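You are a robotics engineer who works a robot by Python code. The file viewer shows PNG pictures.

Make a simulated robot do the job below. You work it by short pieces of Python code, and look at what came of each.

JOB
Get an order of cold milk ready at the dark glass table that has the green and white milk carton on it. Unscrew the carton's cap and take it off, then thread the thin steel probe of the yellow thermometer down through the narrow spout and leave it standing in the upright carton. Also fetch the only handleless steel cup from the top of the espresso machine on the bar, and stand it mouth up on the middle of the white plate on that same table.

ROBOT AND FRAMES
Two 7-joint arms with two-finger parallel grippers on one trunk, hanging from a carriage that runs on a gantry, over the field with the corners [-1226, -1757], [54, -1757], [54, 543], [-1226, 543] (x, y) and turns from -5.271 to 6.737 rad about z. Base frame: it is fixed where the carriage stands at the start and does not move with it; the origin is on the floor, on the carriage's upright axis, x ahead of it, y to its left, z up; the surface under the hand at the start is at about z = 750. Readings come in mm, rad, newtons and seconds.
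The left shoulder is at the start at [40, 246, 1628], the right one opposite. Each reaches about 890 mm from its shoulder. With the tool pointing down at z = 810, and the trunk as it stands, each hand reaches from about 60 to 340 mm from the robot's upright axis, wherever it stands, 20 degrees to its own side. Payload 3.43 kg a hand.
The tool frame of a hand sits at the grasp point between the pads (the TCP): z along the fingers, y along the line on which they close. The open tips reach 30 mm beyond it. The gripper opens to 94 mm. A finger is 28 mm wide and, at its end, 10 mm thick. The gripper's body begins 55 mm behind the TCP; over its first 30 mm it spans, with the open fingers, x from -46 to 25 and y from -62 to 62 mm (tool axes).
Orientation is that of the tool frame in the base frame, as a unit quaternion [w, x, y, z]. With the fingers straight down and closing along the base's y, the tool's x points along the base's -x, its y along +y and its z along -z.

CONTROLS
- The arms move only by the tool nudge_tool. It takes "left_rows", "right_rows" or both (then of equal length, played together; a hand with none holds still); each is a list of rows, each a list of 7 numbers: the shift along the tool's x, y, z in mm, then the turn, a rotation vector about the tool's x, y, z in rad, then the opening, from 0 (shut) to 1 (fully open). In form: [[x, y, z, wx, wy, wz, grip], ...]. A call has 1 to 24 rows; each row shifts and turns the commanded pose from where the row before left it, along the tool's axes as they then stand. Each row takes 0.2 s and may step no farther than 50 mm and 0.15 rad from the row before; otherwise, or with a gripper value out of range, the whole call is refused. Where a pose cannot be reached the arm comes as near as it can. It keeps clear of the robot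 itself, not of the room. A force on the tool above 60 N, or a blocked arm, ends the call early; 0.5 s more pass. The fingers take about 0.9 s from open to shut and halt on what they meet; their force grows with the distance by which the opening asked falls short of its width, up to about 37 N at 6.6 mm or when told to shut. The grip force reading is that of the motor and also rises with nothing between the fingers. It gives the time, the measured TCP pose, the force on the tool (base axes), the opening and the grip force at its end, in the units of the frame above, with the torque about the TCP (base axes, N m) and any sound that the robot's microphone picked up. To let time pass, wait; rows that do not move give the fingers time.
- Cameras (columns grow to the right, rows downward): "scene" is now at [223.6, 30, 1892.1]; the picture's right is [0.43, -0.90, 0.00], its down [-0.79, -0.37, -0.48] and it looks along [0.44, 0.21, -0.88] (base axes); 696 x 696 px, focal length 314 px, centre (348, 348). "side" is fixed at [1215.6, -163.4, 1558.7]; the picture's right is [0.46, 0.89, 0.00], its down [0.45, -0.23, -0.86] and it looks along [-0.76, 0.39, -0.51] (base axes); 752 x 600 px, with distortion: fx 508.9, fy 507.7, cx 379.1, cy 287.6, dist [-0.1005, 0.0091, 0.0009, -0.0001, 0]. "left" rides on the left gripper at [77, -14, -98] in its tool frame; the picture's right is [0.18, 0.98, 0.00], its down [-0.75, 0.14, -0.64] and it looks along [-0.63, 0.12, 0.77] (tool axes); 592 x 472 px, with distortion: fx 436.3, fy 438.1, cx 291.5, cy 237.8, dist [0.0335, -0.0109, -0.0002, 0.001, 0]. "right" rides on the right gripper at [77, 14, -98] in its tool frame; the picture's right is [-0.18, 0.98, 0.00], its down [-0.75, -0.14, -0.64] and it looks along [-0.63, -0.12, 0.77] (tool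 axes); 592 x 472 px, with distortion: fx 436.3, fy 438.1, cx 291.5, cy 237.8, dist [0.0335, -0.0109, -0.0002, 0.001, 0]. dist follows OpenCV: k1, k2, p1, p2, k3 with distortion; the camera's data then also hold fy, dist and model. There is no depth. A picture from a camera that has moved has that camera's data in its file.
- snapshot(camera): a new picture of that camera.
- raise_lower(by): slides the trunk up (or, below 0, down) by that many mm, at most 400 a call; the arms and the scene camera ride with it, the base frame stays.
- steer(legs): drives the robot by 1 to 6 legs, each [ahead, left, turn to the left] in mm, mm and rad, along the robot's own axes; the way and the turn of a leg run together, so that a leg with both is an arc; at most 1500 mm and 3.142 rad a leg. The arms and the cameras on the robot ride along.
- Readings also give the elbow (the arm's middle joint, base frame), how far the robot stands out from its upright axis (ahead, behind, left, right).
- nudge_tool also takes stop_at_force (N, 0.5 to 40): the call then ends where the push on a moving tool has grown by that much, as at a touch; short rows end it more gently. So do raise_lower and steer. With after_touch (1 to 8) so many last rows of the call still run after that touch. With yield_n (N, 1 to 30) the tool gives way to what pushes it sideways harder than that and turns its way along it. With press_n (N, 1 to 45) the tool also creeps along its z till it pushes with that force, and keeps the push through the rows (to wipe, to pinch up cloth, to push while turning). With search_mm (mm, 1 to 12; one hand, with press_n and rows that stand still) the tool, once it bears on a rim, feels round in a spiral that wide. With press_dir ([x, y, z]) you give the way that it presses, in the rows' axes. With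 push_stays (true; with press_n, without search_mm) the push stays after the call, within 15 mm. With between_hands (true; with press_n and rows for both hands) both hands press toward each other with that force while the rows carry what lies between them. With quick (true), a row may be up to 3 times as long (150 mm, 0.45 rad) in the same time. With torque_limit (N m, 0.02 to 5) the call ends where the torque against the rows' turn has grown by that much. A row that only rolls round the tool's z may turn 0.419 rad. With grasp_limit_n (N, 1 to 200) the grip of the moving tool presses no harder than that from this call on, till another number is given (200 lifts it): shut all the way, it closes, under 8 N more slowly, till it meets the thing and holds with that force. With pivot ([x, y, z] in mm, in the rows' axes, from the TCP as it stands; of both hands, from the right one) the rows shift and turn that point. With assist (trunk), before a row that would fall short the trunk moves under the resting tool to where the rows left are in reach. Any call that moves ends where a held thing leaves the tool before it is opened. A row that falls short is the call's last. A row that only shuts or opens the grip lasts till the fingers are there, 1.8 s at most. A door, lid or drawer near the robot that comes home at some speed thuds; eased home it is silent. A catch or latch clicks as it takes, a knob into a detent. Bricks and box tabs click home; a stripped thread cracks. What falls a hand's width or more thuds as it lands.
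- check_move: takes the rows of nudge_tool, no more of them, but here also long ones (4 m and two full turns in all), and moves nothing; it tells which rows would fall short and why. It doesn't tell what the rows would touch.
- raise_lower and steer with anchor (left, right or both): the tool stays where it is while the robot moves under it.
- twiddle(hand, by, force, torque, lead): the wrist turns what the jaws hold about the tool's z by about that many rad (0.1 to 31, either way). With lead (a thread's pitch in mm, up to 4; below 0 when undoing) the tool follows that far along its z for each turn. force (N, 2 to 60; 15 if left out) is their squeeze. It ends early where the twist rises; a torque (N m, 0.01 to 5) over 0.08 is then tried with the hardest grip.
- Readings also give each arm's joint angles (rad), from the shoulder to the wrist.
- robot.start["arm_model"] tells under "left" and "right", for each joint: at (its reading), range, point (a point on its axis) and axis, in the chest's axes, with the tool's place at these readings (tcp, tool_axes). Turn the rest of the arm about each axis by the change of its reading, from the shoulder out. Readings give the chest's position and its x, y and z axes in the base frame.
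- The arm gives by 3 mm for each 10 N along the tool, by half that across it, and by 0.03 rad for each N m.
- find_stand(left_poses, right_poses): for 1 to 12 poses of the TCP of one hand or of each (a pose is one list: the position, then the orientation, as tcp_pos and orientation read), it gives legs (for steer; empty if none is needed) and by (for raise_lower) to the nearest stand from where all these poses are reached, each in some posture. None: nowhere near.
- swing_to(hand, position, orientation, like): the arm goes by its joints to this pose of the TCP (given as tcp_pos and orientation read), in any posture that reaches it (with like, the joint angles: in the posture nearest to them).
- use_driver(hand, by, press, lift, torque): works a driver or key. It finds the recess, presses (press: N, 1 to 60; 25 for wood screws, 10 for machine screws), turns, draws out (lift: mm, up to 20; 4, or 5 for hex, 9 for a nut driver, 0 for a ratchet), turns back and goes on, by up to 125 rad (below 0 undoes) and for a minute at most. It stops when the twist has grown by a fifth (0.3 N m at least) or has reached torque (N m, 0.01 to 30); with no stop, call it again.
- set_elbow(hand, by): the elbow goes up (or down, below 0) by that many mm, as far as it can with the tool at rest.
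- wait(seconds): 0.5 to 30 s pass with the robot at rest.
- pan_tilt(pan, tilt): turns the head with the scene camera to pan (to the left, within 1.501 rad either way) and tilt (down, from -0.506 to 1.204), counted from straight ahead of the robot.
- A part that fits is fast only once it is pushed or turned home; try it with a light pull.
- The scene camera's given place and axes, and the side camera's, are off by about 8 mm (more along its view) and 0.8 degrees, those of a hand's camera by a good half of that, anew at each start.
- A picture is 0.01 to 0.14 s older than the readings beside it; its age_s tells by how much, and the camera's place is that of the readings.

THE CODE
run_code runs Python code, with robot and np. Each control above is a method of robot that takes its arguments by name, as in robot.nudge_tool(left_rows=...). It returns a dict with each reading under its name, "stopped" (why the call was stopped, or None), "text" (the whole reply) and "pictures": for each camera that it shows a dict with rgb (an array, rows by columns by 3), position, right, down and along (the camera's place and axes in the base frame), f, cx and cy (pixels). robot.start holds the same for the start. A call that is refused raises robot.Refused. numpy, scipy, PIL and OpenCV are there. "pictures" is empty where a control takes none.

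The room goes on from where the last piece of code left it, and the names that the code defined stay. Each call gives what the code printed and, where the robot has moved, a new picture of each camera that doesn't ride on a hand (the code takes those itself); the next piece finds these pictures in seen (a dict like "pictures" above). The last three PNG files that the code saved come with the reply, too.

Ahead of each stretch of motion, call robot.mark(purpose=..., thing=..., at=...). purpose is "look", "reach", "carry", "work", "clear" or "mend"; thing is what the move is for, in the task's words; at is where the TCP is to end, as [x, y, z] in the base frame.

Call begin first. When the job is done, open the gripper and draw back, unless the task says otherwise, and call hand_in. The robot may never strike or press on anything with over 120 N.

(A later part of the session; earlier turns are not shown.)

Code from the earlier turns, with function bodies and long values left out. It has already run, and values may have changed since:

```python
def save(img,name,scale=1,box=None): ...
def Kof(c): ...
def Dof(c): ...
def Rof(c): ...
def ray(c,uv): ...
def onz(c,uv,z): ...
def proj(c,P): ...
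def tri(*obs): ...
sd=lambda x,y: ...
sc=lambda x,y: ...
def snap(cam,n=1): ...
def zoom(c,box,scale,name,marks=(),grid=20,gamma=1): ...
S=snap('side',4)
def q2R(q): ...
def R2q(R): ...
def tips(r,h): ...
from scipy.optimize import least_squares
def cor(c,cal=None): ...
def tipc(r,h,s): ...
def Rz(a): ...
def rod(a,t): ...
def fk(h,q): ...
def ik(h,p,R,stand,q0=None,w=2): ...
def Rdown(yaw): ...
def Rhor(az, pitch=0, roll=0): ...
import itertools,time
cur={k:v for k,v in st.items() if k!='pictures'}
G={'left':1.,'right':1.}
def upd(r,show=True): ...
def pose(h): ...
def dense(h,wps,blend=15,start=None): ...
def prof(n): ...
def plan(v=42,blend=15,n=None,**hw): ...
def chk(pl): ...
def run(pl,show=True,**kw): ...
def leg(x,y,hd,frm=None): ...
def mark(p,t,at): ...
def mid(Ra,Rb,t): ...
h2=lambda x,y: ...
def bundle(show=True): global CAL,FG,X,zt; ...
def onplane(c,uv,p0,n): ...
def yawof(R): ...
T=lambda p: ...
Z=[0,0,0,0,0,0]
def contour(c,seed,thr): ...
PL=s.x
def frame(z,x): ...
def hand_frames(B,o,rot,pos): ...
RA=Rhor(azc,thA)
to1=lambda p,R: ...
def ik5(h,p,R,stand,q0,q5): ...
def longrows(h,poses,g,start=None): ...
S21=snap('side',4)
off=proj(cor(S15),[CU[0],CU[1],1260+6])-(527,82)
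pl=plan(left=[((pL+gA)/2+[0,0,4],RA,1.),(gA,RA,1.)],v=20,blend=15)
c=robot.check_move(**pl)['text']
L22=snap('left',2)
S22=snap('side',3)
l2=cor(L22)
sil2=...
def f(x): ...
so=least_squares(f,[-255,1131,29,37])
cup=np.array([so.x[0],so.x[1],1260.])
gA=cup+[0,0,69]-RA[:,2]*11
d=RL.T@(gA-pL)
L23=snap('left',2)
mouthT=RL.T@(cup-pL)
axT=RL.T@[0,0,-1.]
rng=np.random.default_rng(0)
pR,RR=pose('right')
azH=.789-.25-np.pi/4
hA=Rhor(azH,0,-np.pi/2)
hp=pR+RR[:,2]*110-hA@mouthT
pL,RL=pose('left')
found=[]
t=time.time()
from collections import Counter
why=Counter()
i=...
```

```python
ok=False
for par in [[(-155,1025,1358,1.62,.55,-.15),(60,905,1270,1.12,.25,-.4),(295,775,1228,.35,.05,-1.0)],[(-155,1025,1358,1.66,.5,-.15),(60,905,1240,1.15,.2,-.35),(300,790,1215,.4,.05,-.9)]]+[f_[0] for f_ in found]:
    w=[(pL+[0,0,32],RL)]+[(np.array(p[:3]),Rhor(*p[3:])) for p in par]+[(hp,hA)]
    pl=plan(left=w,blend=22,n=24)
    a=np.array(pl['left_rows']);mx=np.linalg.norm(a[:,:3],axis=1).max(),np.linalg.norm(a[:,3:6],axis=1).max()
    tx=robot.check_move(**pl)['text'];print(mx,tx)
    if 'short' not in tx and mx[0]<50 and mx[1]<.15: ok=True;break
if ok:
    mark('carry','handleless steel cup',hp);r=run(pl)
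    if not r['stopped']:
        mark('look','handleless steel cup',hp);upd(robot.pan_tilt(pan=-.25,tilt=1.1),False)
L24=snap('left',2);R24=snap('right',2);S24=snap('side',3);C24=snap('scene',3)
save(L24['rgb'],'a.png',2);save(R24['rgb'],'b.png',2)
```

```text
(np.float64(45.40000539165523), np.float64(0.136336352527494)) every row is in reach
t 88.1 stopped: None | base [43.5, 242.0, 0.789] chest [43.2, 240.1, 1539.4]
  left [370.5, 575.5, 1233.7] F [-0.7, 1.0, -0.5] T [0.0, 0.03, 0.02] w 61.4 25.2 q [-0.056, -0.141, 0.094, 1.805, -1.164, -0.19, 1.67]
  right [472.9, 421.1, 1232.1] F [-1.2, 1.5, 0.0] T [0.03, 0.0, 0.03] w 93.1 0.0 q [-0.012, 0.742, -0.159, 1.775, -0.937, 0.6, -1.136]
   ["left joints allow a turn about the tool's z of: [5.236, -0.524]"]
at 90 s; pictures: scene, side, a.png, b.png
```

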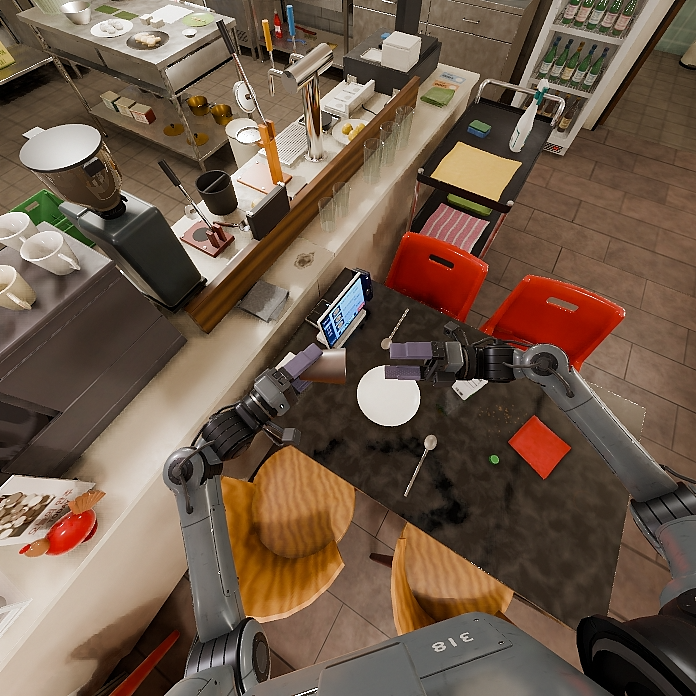

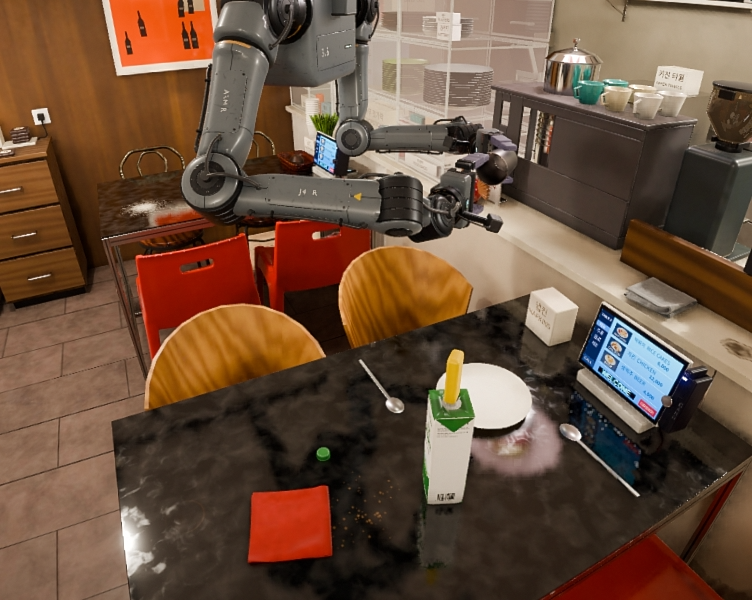

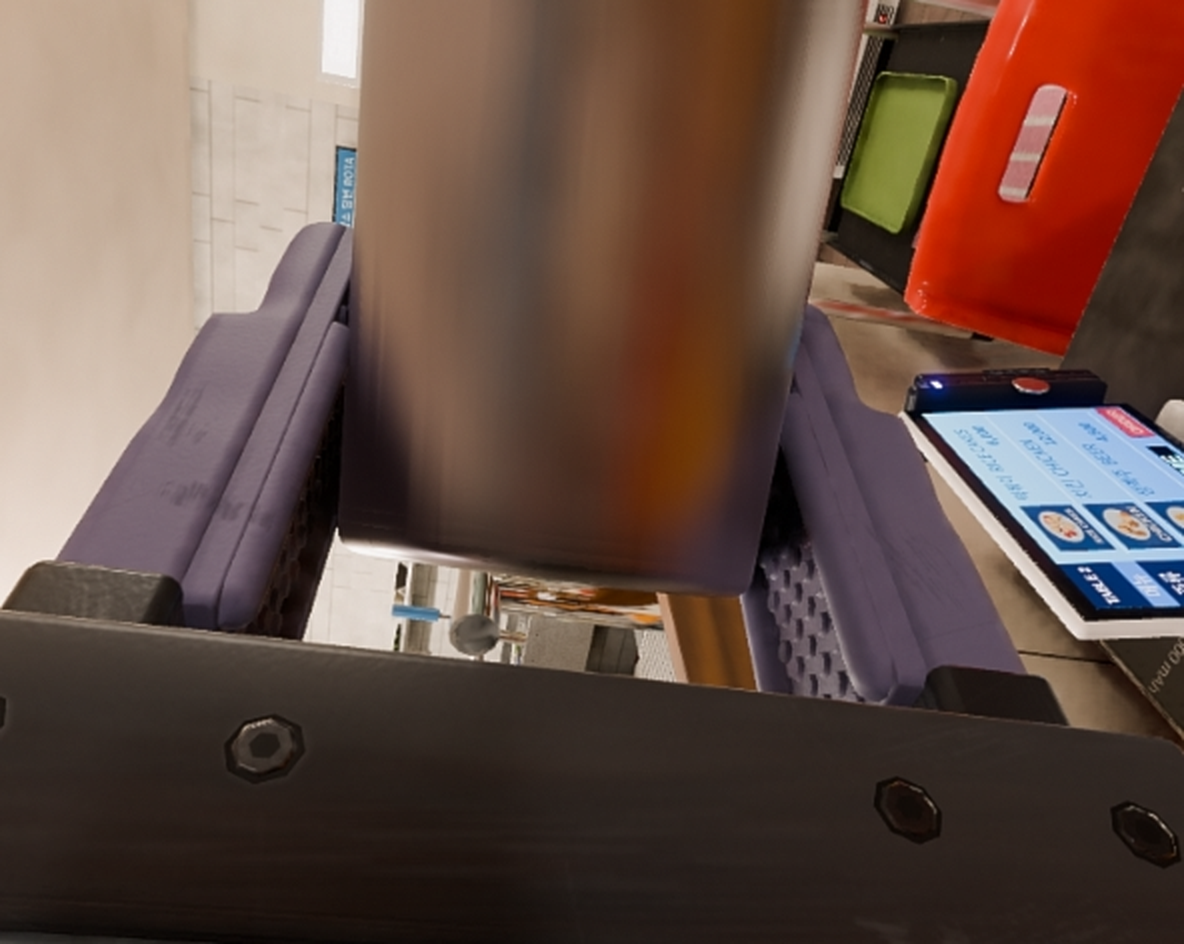

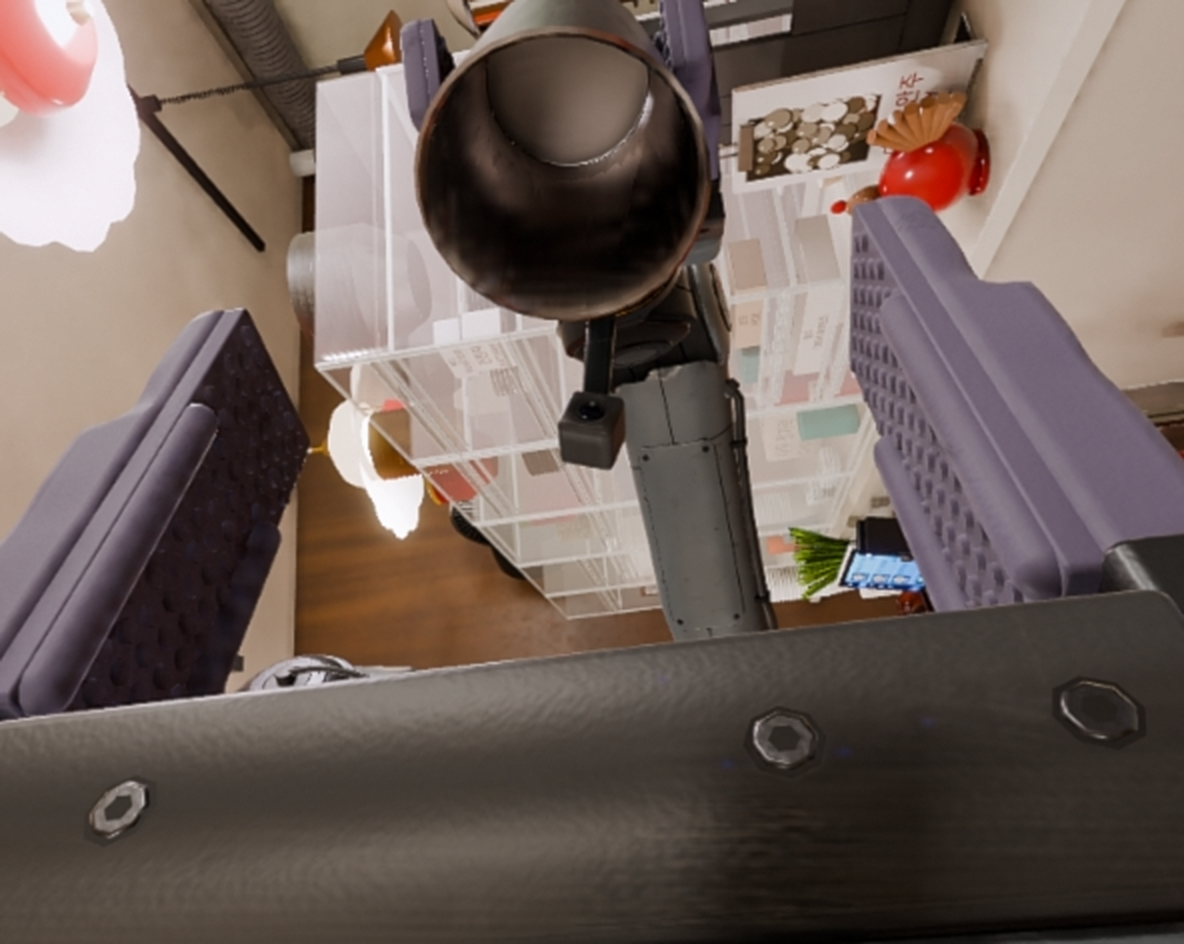

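```python
pL,RL=pose('left');pR,RR=pose('right')
mk=RR.T@(pL+RL@mouthT-pR);ax=RR.T@RL@axT;print('kin',mk,ax)
def fitrim(c,pts,z0,n,r0=37.7):
    p,R=pose('right')
    def f(x): return [np.linalg.norm(R.T@(onplane(c,uv,p+R@x[:3],R@n)-p)-x[:3])-x[3] for uv in pts]+[(x[2]-z0)/4,(x[3]-r0)/2]
    so=least_squares(f,[0,0,z0,r0]);print(so.x,np.round(so.fun,1));return so.x
m=fitrim(cor(R24),[h2(*uv) for uv in [(415,172),(440,258),(500,305),(572,322),(650,293),(695,240),(711,175),(690,100),(630,42),(562,26),(490,47),(437,97)]],mk[2],ax)
tgt=pR+RR@(m[:3]-[0,0,3]);Rt=frame(-RL@axT,RR[:,0])
pl=plan(right=[(tgt-Rt[:,2]*50,Rt),(tgt,Rt)],v=26)
tx=robot.check_move(**pl)['text'];print(tx)
if 'short' not in tx and np.linalg.norm(m[:3]-mk)<7:
    mark('reach','handleless steel cup',tgt);run(pl)
R25=snap('right',2);C25=snap('scene',3);save(R25['rgb'],'a.png',2);zoom(C25,(260,310,420,420),7,'b.png',gamma=.8)
```

```text
kin [ -3.408  -2.464 109.349] [-0.005  0.002 -1.   ]
[ -8.953  -0.874 110.59   35.788] [-0.1  0.5 -0.4  0.3 -0.2 -0.3 -0.  -0.   0.3  0.2 -0.4 -0.3  0.3 -1. ]
every row is in reach
t 91.8 stopped: None | base [43.6, 241.9, 0.789] chest [43.2, 240.1, 1539.3]
  left [370.5, 575.5, 1233.6] F [-1.0, -0.1, 0.2] T [0.03, 0.01, 0.01] w 61.4 25.2 q [-0.056, -0.141, 0.094, 1.806, -1.162, -0.192, 1.667]
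  right [410.0, 510.1, 1231.4] F [-0.4, -0.1, 0.8] T [-0.06, -0.01, -0.04] w 93.1 0.1 q [0.103, 0.559, -0.326, 1.792, -0.86, 0.37, -1.121]
   ["right joints allow a turn about the tool's z of: [4.363, -2.094]"]
at 92 s; pictures: scene, side, a.png, b.png
```

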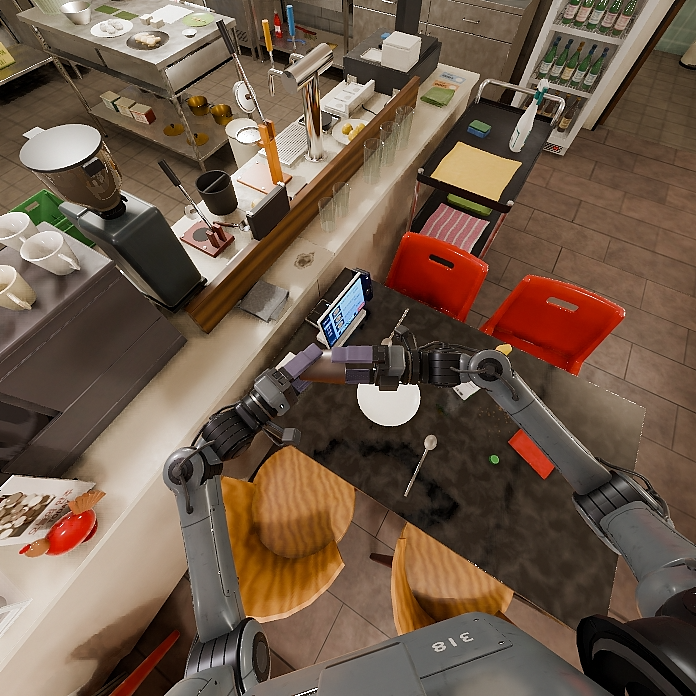

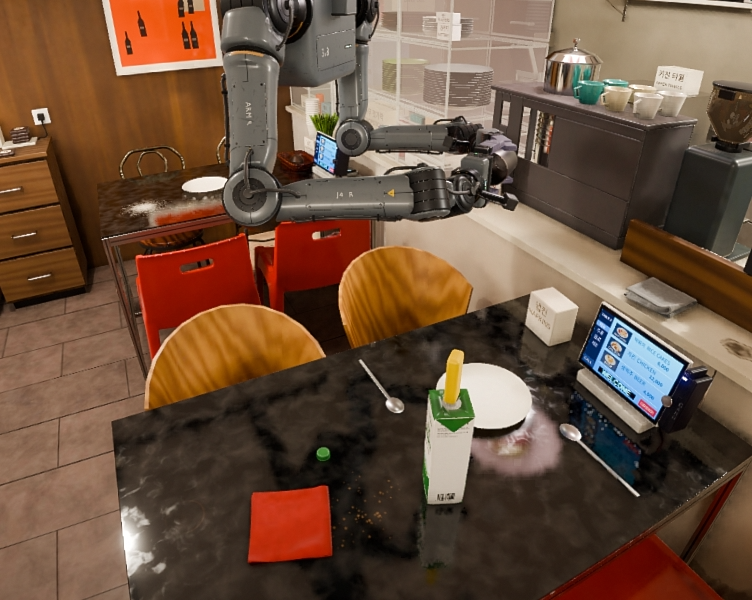

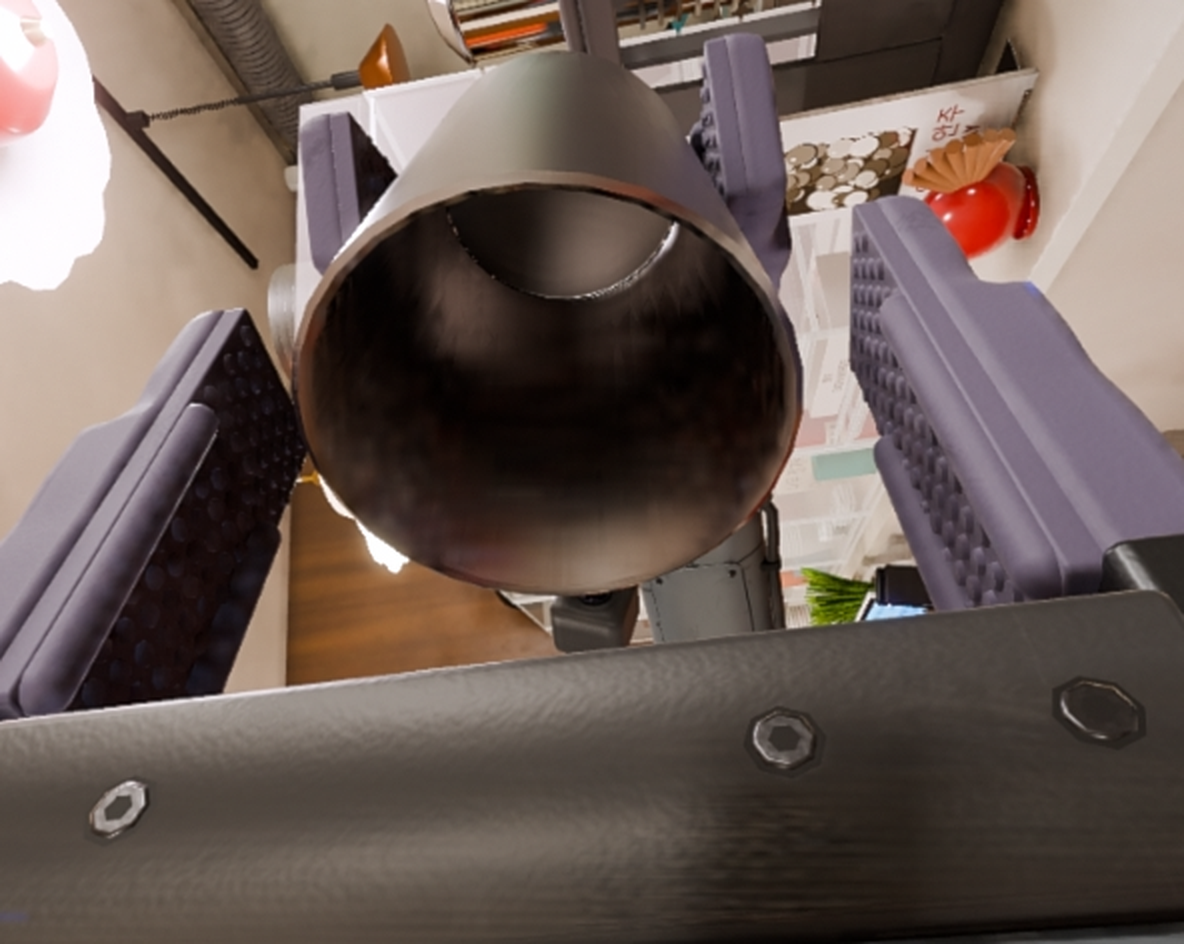

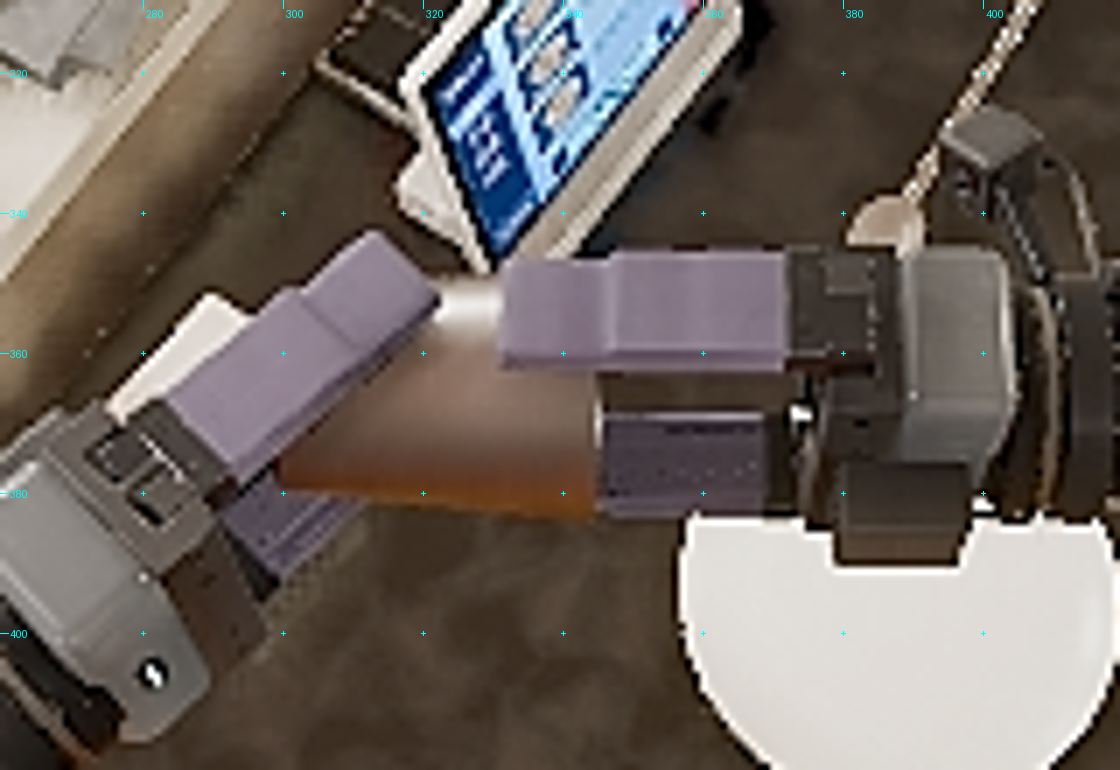

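```python
rimpts=[h2(*uv) for uv in [(294,385),(312,298),(372,225),(450,183),(540,170),(640,187),(730,235),(785,310),(803,395),(780,478),(715,548),(620,588),(545,595),(440,573),(350,516),(305,445)]]
m=fitrim(cor(R25),rimpts,3,np.array([0,0,1.]),35.8)
d=np.clip(m[:2],-3,3)
upd(robot.nudge_tool(right_rows=[[float(d[0]),float(d[1]),0,0,0,0,.9],Z+[0],Z+[0]],grasp_limit_n=28));G['right']=0
R26=snap('right',2);save(R26['rgb'],'a.png',2)
```

```text
[ 0.934 -0.72   2.88  35.838] [-0.3 -0.1  0.   0.2  0.1 -0.   0.2 -0.2 -0.2 -0.   0.1  0.   0.  -0.   0.3 -0.1 -0.   0. ]
t 93.4 stopped: None | base [43.6, 242.0, 0.789] chest [43.3, 240.0, 1539.3]
  left [370.6, 575.4, 1233.6] F [0.1, 1.0, 0.1] T [-0.02, 0.0, 0.01] w 61.4 25.7 q [-0.056, -0.141, 0.094, 1.806, -1.162, -0.19, 1.667]
  right [410.5, 510.3, 1231.7] F [1.4, -1.4, -0.1] T [0.03, 0.03, -0.01] w 68.3 25.4 q [0.105, 0.559, -0.326, 1.792, -0.86, 0.368, -1.119]
   ['left_mean force: [-0.28, 0.1, -0.82]', 'right_mean force: [-0.52, 0.16, -0.41]', "right joints allow a turn about the tool's z of: [4.363, -2.094]"]
at 93 s; pictures: scene, side, a.png
```

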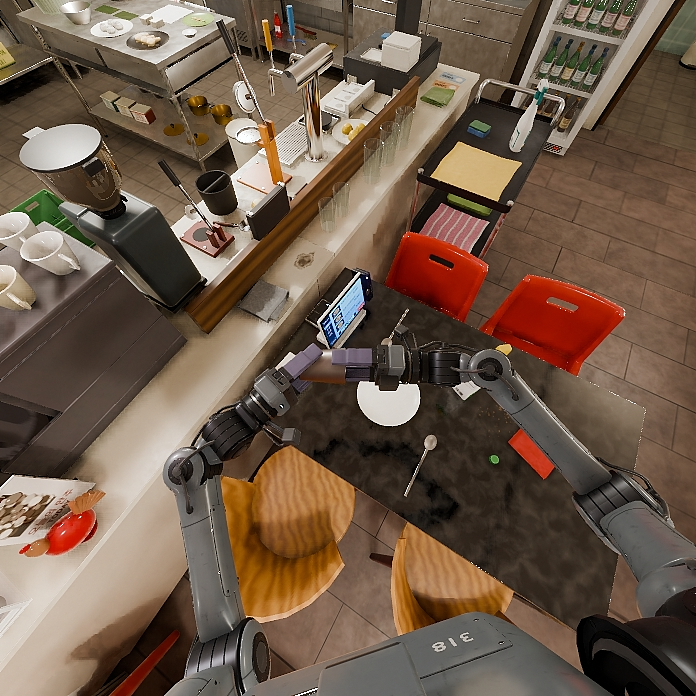

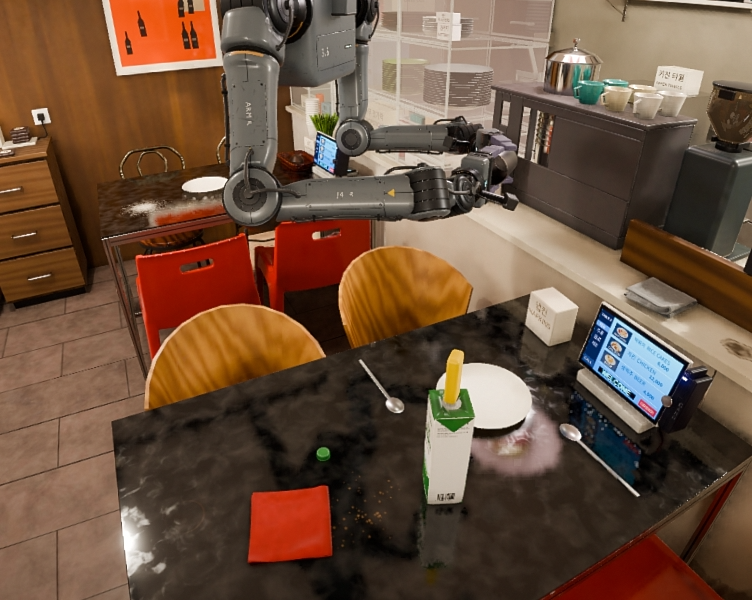

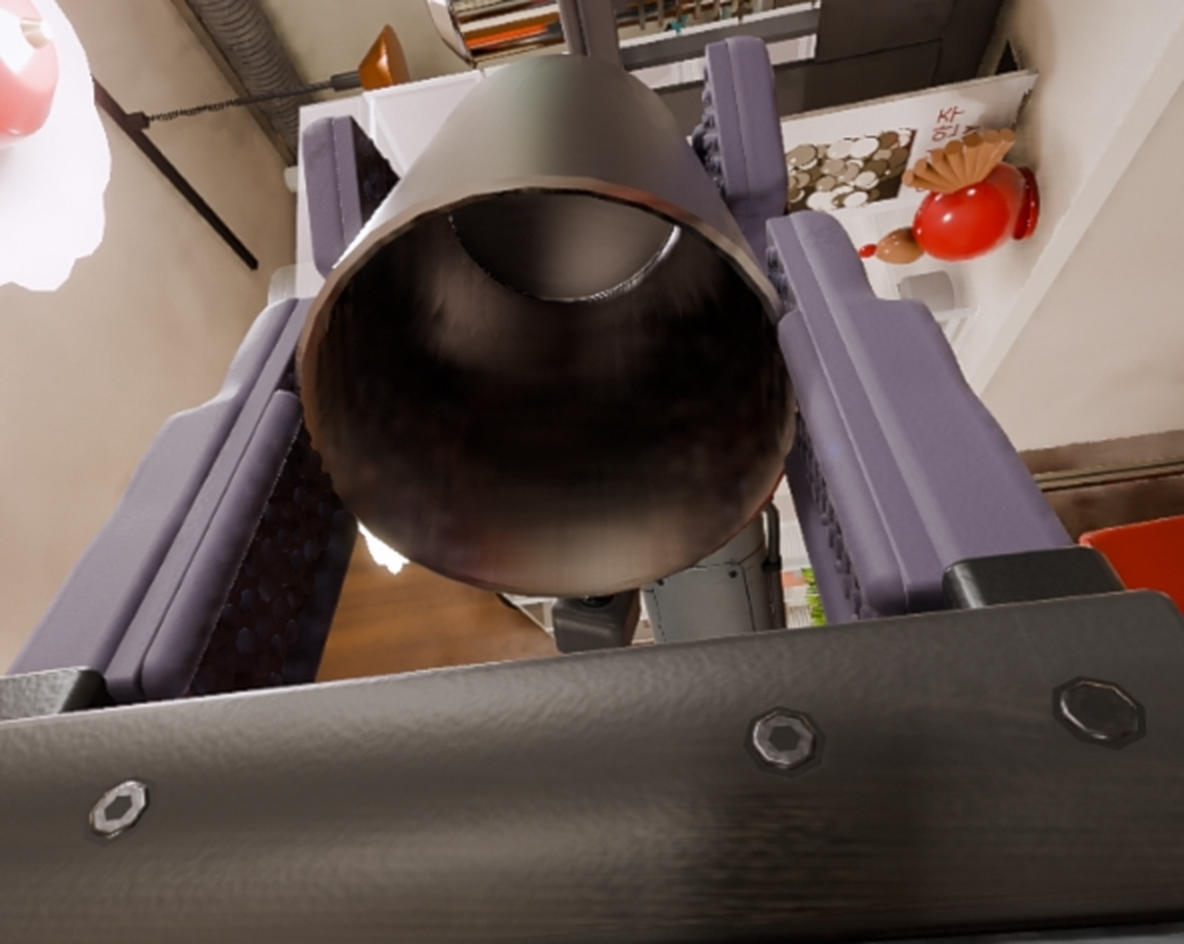

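```python
pR,RR=pose('right');Rp=Rdown(np.pi+.54);PC=np.array([PL[0],PL[1],0])
w=[(pR-RR[:,2]*65,RR),((520,425,1090),mid(RR,Rp,.6)),(PC+[0,0,950],Rp),(PC+[0,0,874],Rp)]
pl=plan(right=w,blend=18,v=40)
tx=robot.check_move(right_rows=pl['right_rows']+[[0,0,20,0,0,0,0],[0,0,16,0,0,0,0]])['text'];print(len(pl['right_rows']),tx)
if 'short' not in tx:
    mark('clear','handleless steel cup',pose('left')[0])
    r=upd(robot.nudge_tool(left_rows=[Z+[1.]]));G['left']=1.
    if not r['stopped'] and cur['right_grip_width']>65:
        mark('carry','handleless steel cup',PC+[0,0,849]);run(pl)
R27=snap('right',2);S27=snap('side',3);C27=snap('scene',3)
save(R27['rgb'],'a.png',2);zoom(S27,(420,300,560,440),7,'b.png',[proj(cor(S27),PC+[0,0,756])],gamma=.9)
```

```text
19 every row is in reach
t 94.4 stopped: None | base [43.6, 241.9, 0.789] chest [43.2, 240.0, 1539.3]
  left [370.5, 575.4, 1233.6] F [-0.9, -0.1, 0.2] T [0.0, -0.03, 0.0] w 93.8 0.2 q [-0.056, -0.141, 0.094, 1.806, -1.162, -0.19, 1.667]
  right [410.4, 510.4, 1231.6] F [-0.7, 0.4, 0.3] T [-0.05, 0.0, -0.01] w 68.3 25.8 q [0.105, 0.559, -0.328, 1.792, -0.86, 0.368, -1.119]
   ['left_mean force: [0.12, -0.28, -0.26]', 'right_mean force: [-0.22, 0.07, 0.23]', "left joints allow a turn about the tool's z of: [5.236, -0.524]"]
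t 98.8 stopped: None | base [43.6, 241.9, 0.789] chest [43.3, 240.0, 1539.6]
  left [370.6, 575.3, 1233.6] F [-0.1, 1.0, 0.2] T [-0.02, 0.05, 0.02] w 93.8 0.0 q [-0.058, -0.141, 0.094, 1.805, -1.162, -0.19, 1.667]
  right [562.8, 437.4, 874.9] F [-0.2, 1.2, -0.4] T [-0.03, 0.0, -0.01] w 68.3 25.4 q [0.73, 0.258, -1.075, 0.546, -0.899, -0.525, -1.435]
   ["right joints allow a turn about the tool's z of: [6.283, -2.618]"]
at 99 s; pictures: scene, side, a.png, b.png
```

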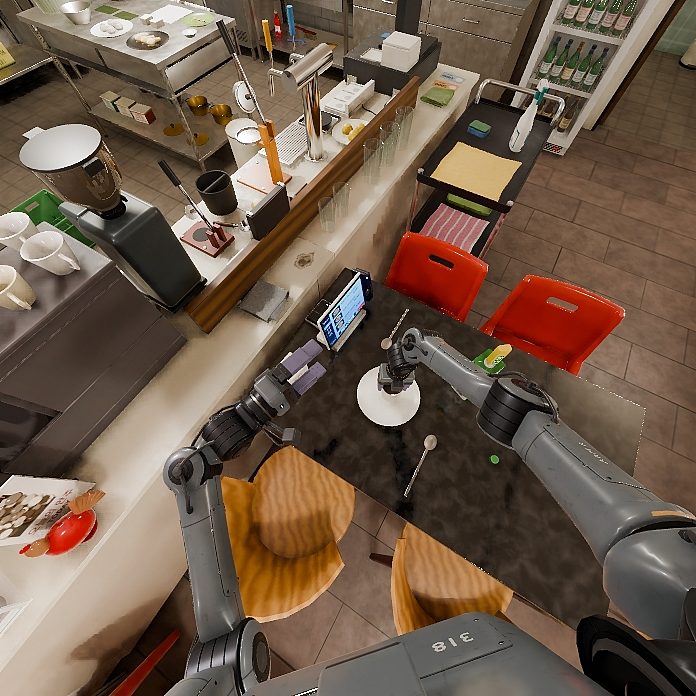

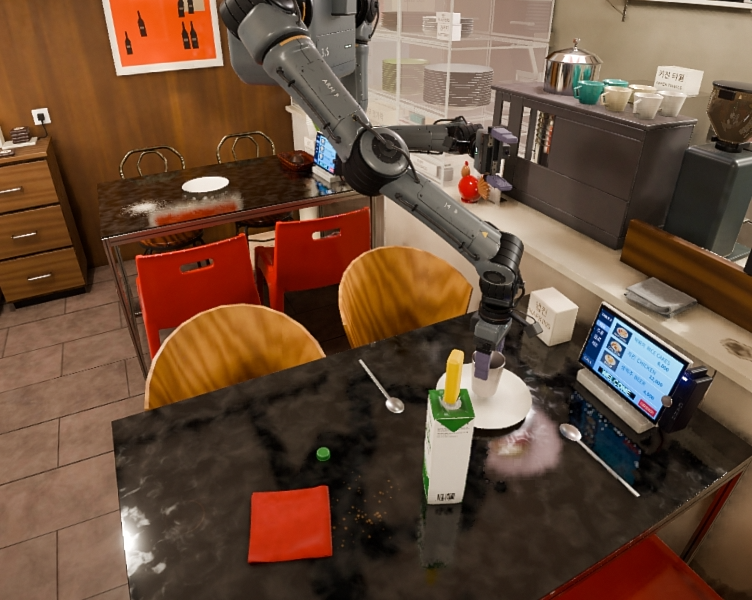

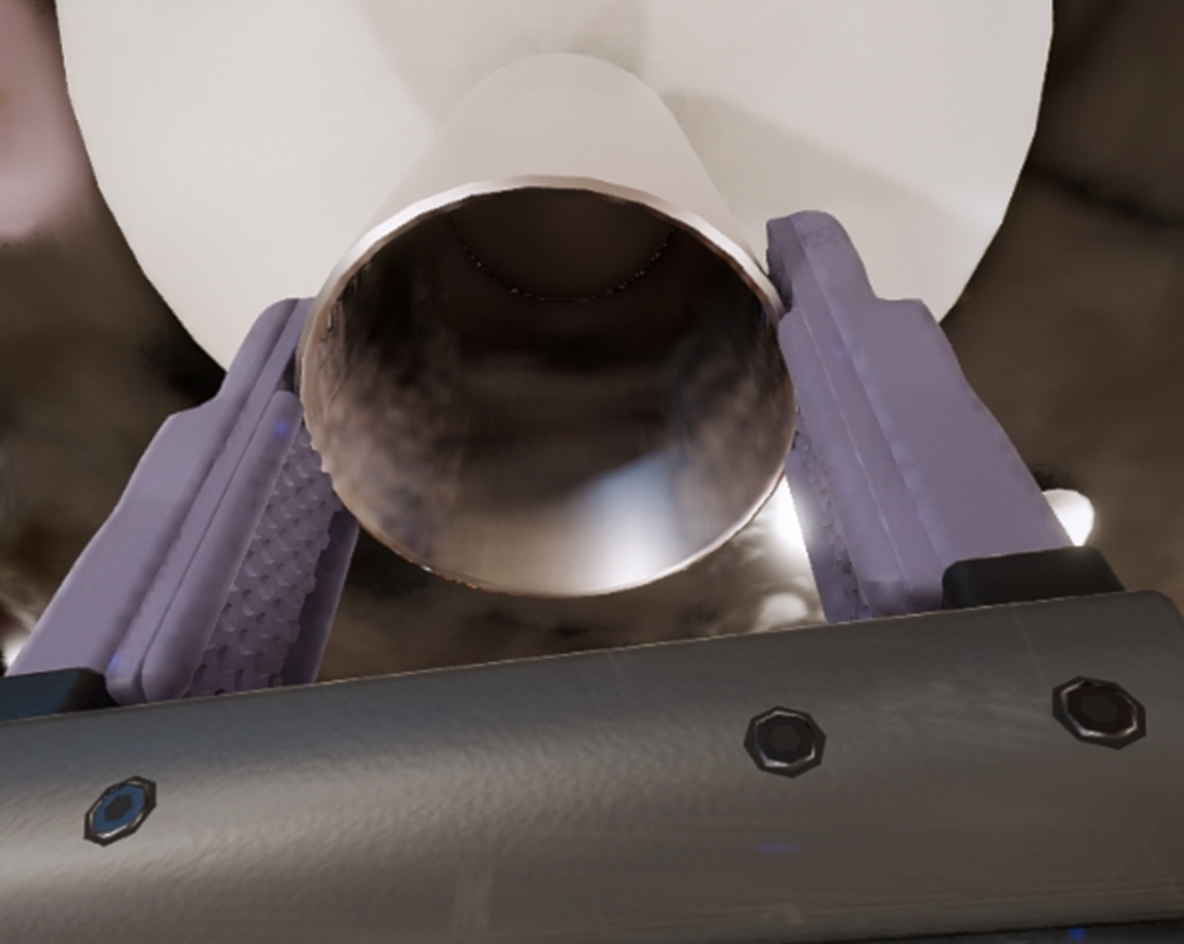

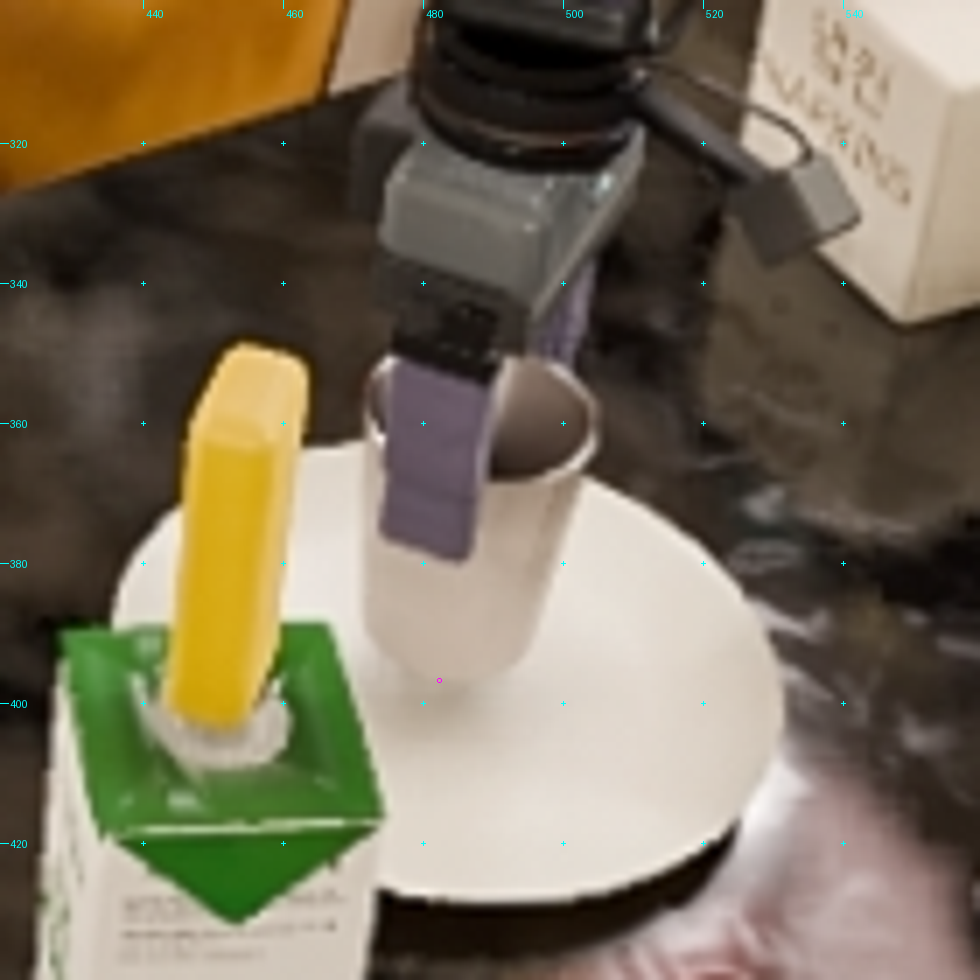

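```python
pR,RR=pose('right');c=cor(R27)
P_=np.array([onz(c,h2(*uv),PL[2]) for uv in [(56,5),(67,85),(99,188),(145,275),(222,367),(1053,15),(1036,130),(1001,225),(945,315)]])
so=least_squares(lambda x:np.linalg.norm(P_[:,:2]-x,axis=1)-PL[3],PL[:2]);print(so.x,so.fun.round(1))
base=pR+RR@[.5,0,93];print(base,RR[:,2])
cen=(so.x+PL[:2])/2;d=RR.T@np.append(cen-base[:2],0);print(d)
if np.linalg.norm(d)<8:
    rows=[[float(d[0]/3),float(d[1]/3),4.5,0,0,0,0]]*3+[[0,0,4,0,0,0,0],[0,0,3,0,0,0,0]]+[[0,0,1.5,0,0,0,0]]*11
    upd(robot.nudge_tool(right_rows=rows,stop_at_force=3))
R28=snap('right',2);S28=snap('side',3)
save(R28['rgb'],'a.png',1.5);zoom(S28,(420,300,560,440),7,'b.png',[proj(cor(S28),PC+[0,0,756])],gamma=1.3)
```

```text
[561.767 438.383] [-0.6 -0.5 -0.2 -0.1 -0.4 -0.7 -0.3 -0.2 -0.5]
[562.87  437.559 781.899] [-0.004 -0.001 -1.   ]
[-0.401 -1.221  0.003]
t 101.0 stopped: stopped in row 9 (right hand): the force on the tool changed by as much as was asked; the commanded pose now lies on the row's line, as far along as the tool got | base [43.6, 241.9, 0.789] chest [43.3, 240.1, 1539.2]
  left [370.6, 575.4, 1233.6] F [0.2, 0.6, -0.4] T [0.0, 0.0, -0.02] w 93.8 0.0 q [-0.056, -0.141, 0.094, 1.806, -1.162, -0.19, 1.669]
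  right [562.8, 438.0, 852.5] F [-0.2, 0.8, 0.3] T [0.0, -0.02, -0.01] w 68.3 25.8 q [0.749, 0.129, -0.986, 0.26, -0.782, -0.492, -1.655]
   ["right joints allow a turn about the tool's z of: [6.283, -1.396]", "stopped in row 9 (right hand): the force on the tool changed by as much as was asked; the commanded pose now lies on the row's line, as far along as the tool got"]
at 101 s; pictures: scene, side, a.png, b.png
```

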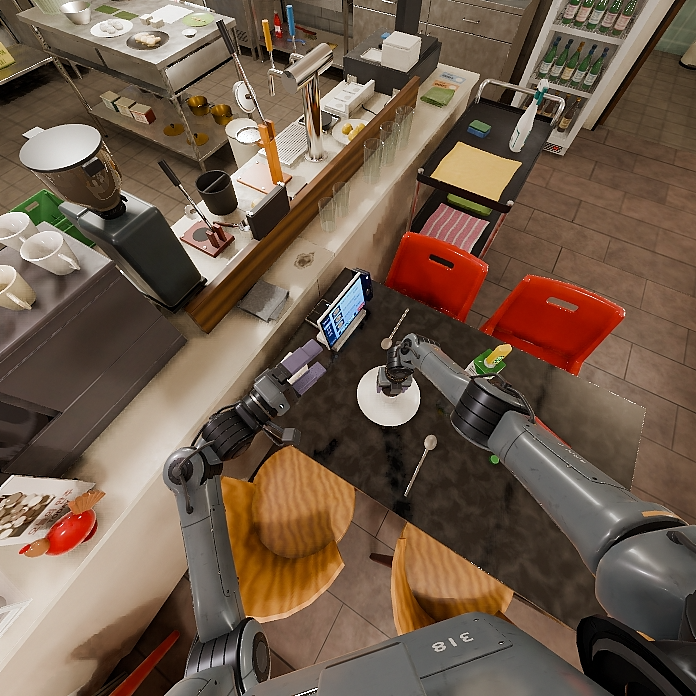

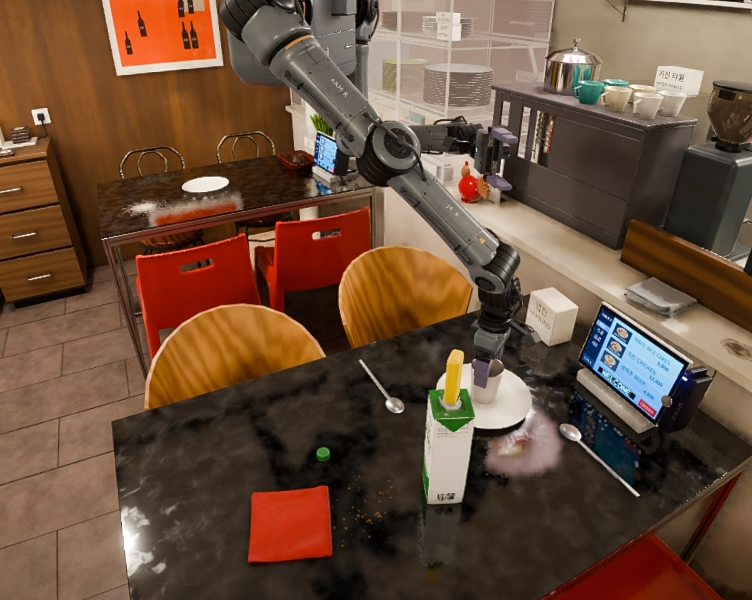

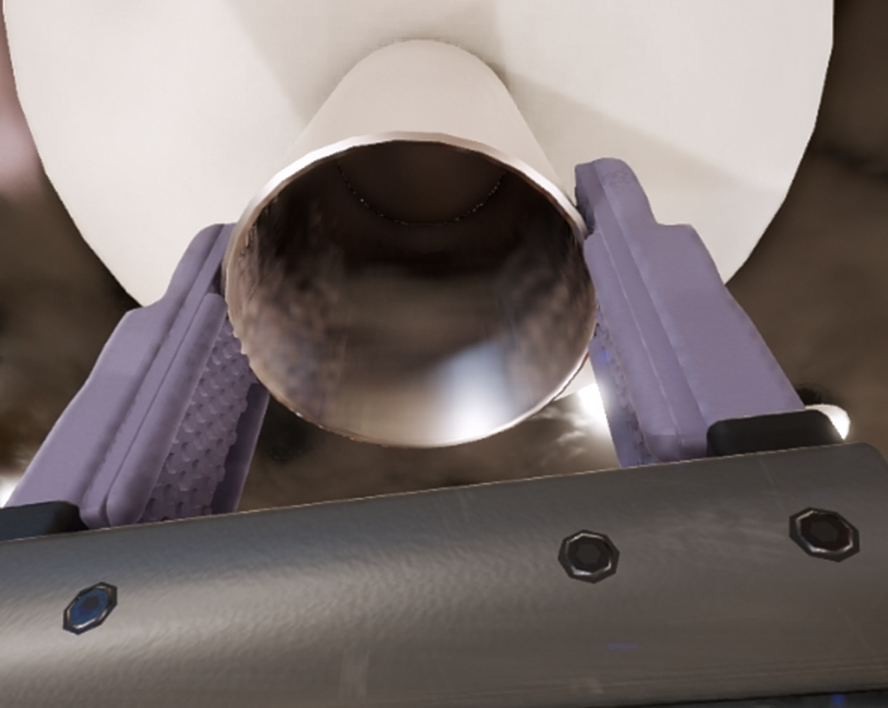

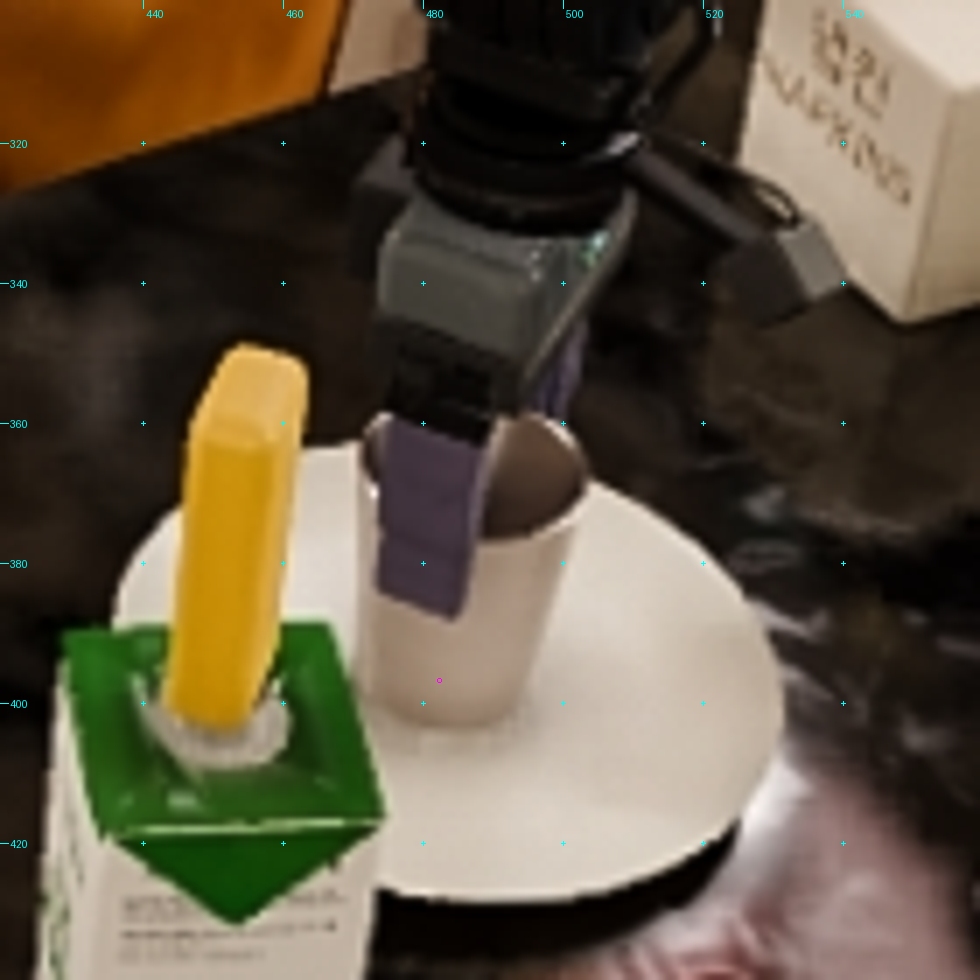

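```python
pR,RR=pose('right');G['right']=1.
end=pR+[-60,-50,170]
pl=plan(right=[(pR+[0,0,75],RR),(end,RR)],blend=14,v=38)
tx=robot.check_move(**pl)['text'];print(tx)
mark('clear','handleless steel cup',end)
upd(robot.nudge_tool(right_rows=[Z+[1.]]))
if 'short' not in tx: run(pl)
R29=snap('right',2);S29=snap('side',4);C29=snap('scene',3)
save(R29['rgb'],'a.png',1.5);zoom(S29,(300,320,560,520),4.5,'b.png',grid=0,gamma=1.1)
zoom(np.hstack([S['rgb'],S29['rgb']]),(0,0,1504,600),1,'c.png',grid=0)
```

```text
every row is in reach
t 101.7 stopped: None | base [43.6, 242.0, 0.789] chest [43.3, 240.1, 1539.2]
  left [370.5, 575.4, 1233.6] F [0.1, 0.5, -0.1] T [0.03, 0.0, 0.01] w 93.8 0.1 q [-0.056, -0.141, 0.094, 1.806, -1.162, -0.19, 1.669]
  right [562.8, 437.9, 852.4] F [-0.2, 0.0, 0.6] T [-0.02, 0.02, -0.02] w 94.0 0.2 q [0.749, 0.129, -0.986, 0.258, -0.782, -0.492, -1.656]
   ['left_mean force: [0.15, -0.18, -0.03]', 'right_mean force: [-0.27, 0.02, 0.22]', "right joints allow a turn about the tool's z of: [6.283, -1.396]"]
t 103.8 stopped: None | base [43.6, 242.0, 0.789] chest [43.2, 240.1, 1539.3]
  left [370.5, 575.5, 1233.6] F [-0.5, 0.2, 0.6] T [0.0, 0.02, 0.0] w 93.8 0.0 q [-0.056, -0.141, 0.094, 1.806, -1.162, -0.19, 1.667]
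  right [502.4, 388.9, 1021.5] F [0.1, 0.3, -0.4] T [0.0, 0.02, 0.0] w 94.0 0.1 q [0.668, 0.644, -1.035, 1.525, -1.422, -0.672, -0.689]
   ["right joints allow a turn about the tool's z of: [3.665, -2.443]"]
at 104 s; pictures: scene, side, a.png, b.png, c.png
```

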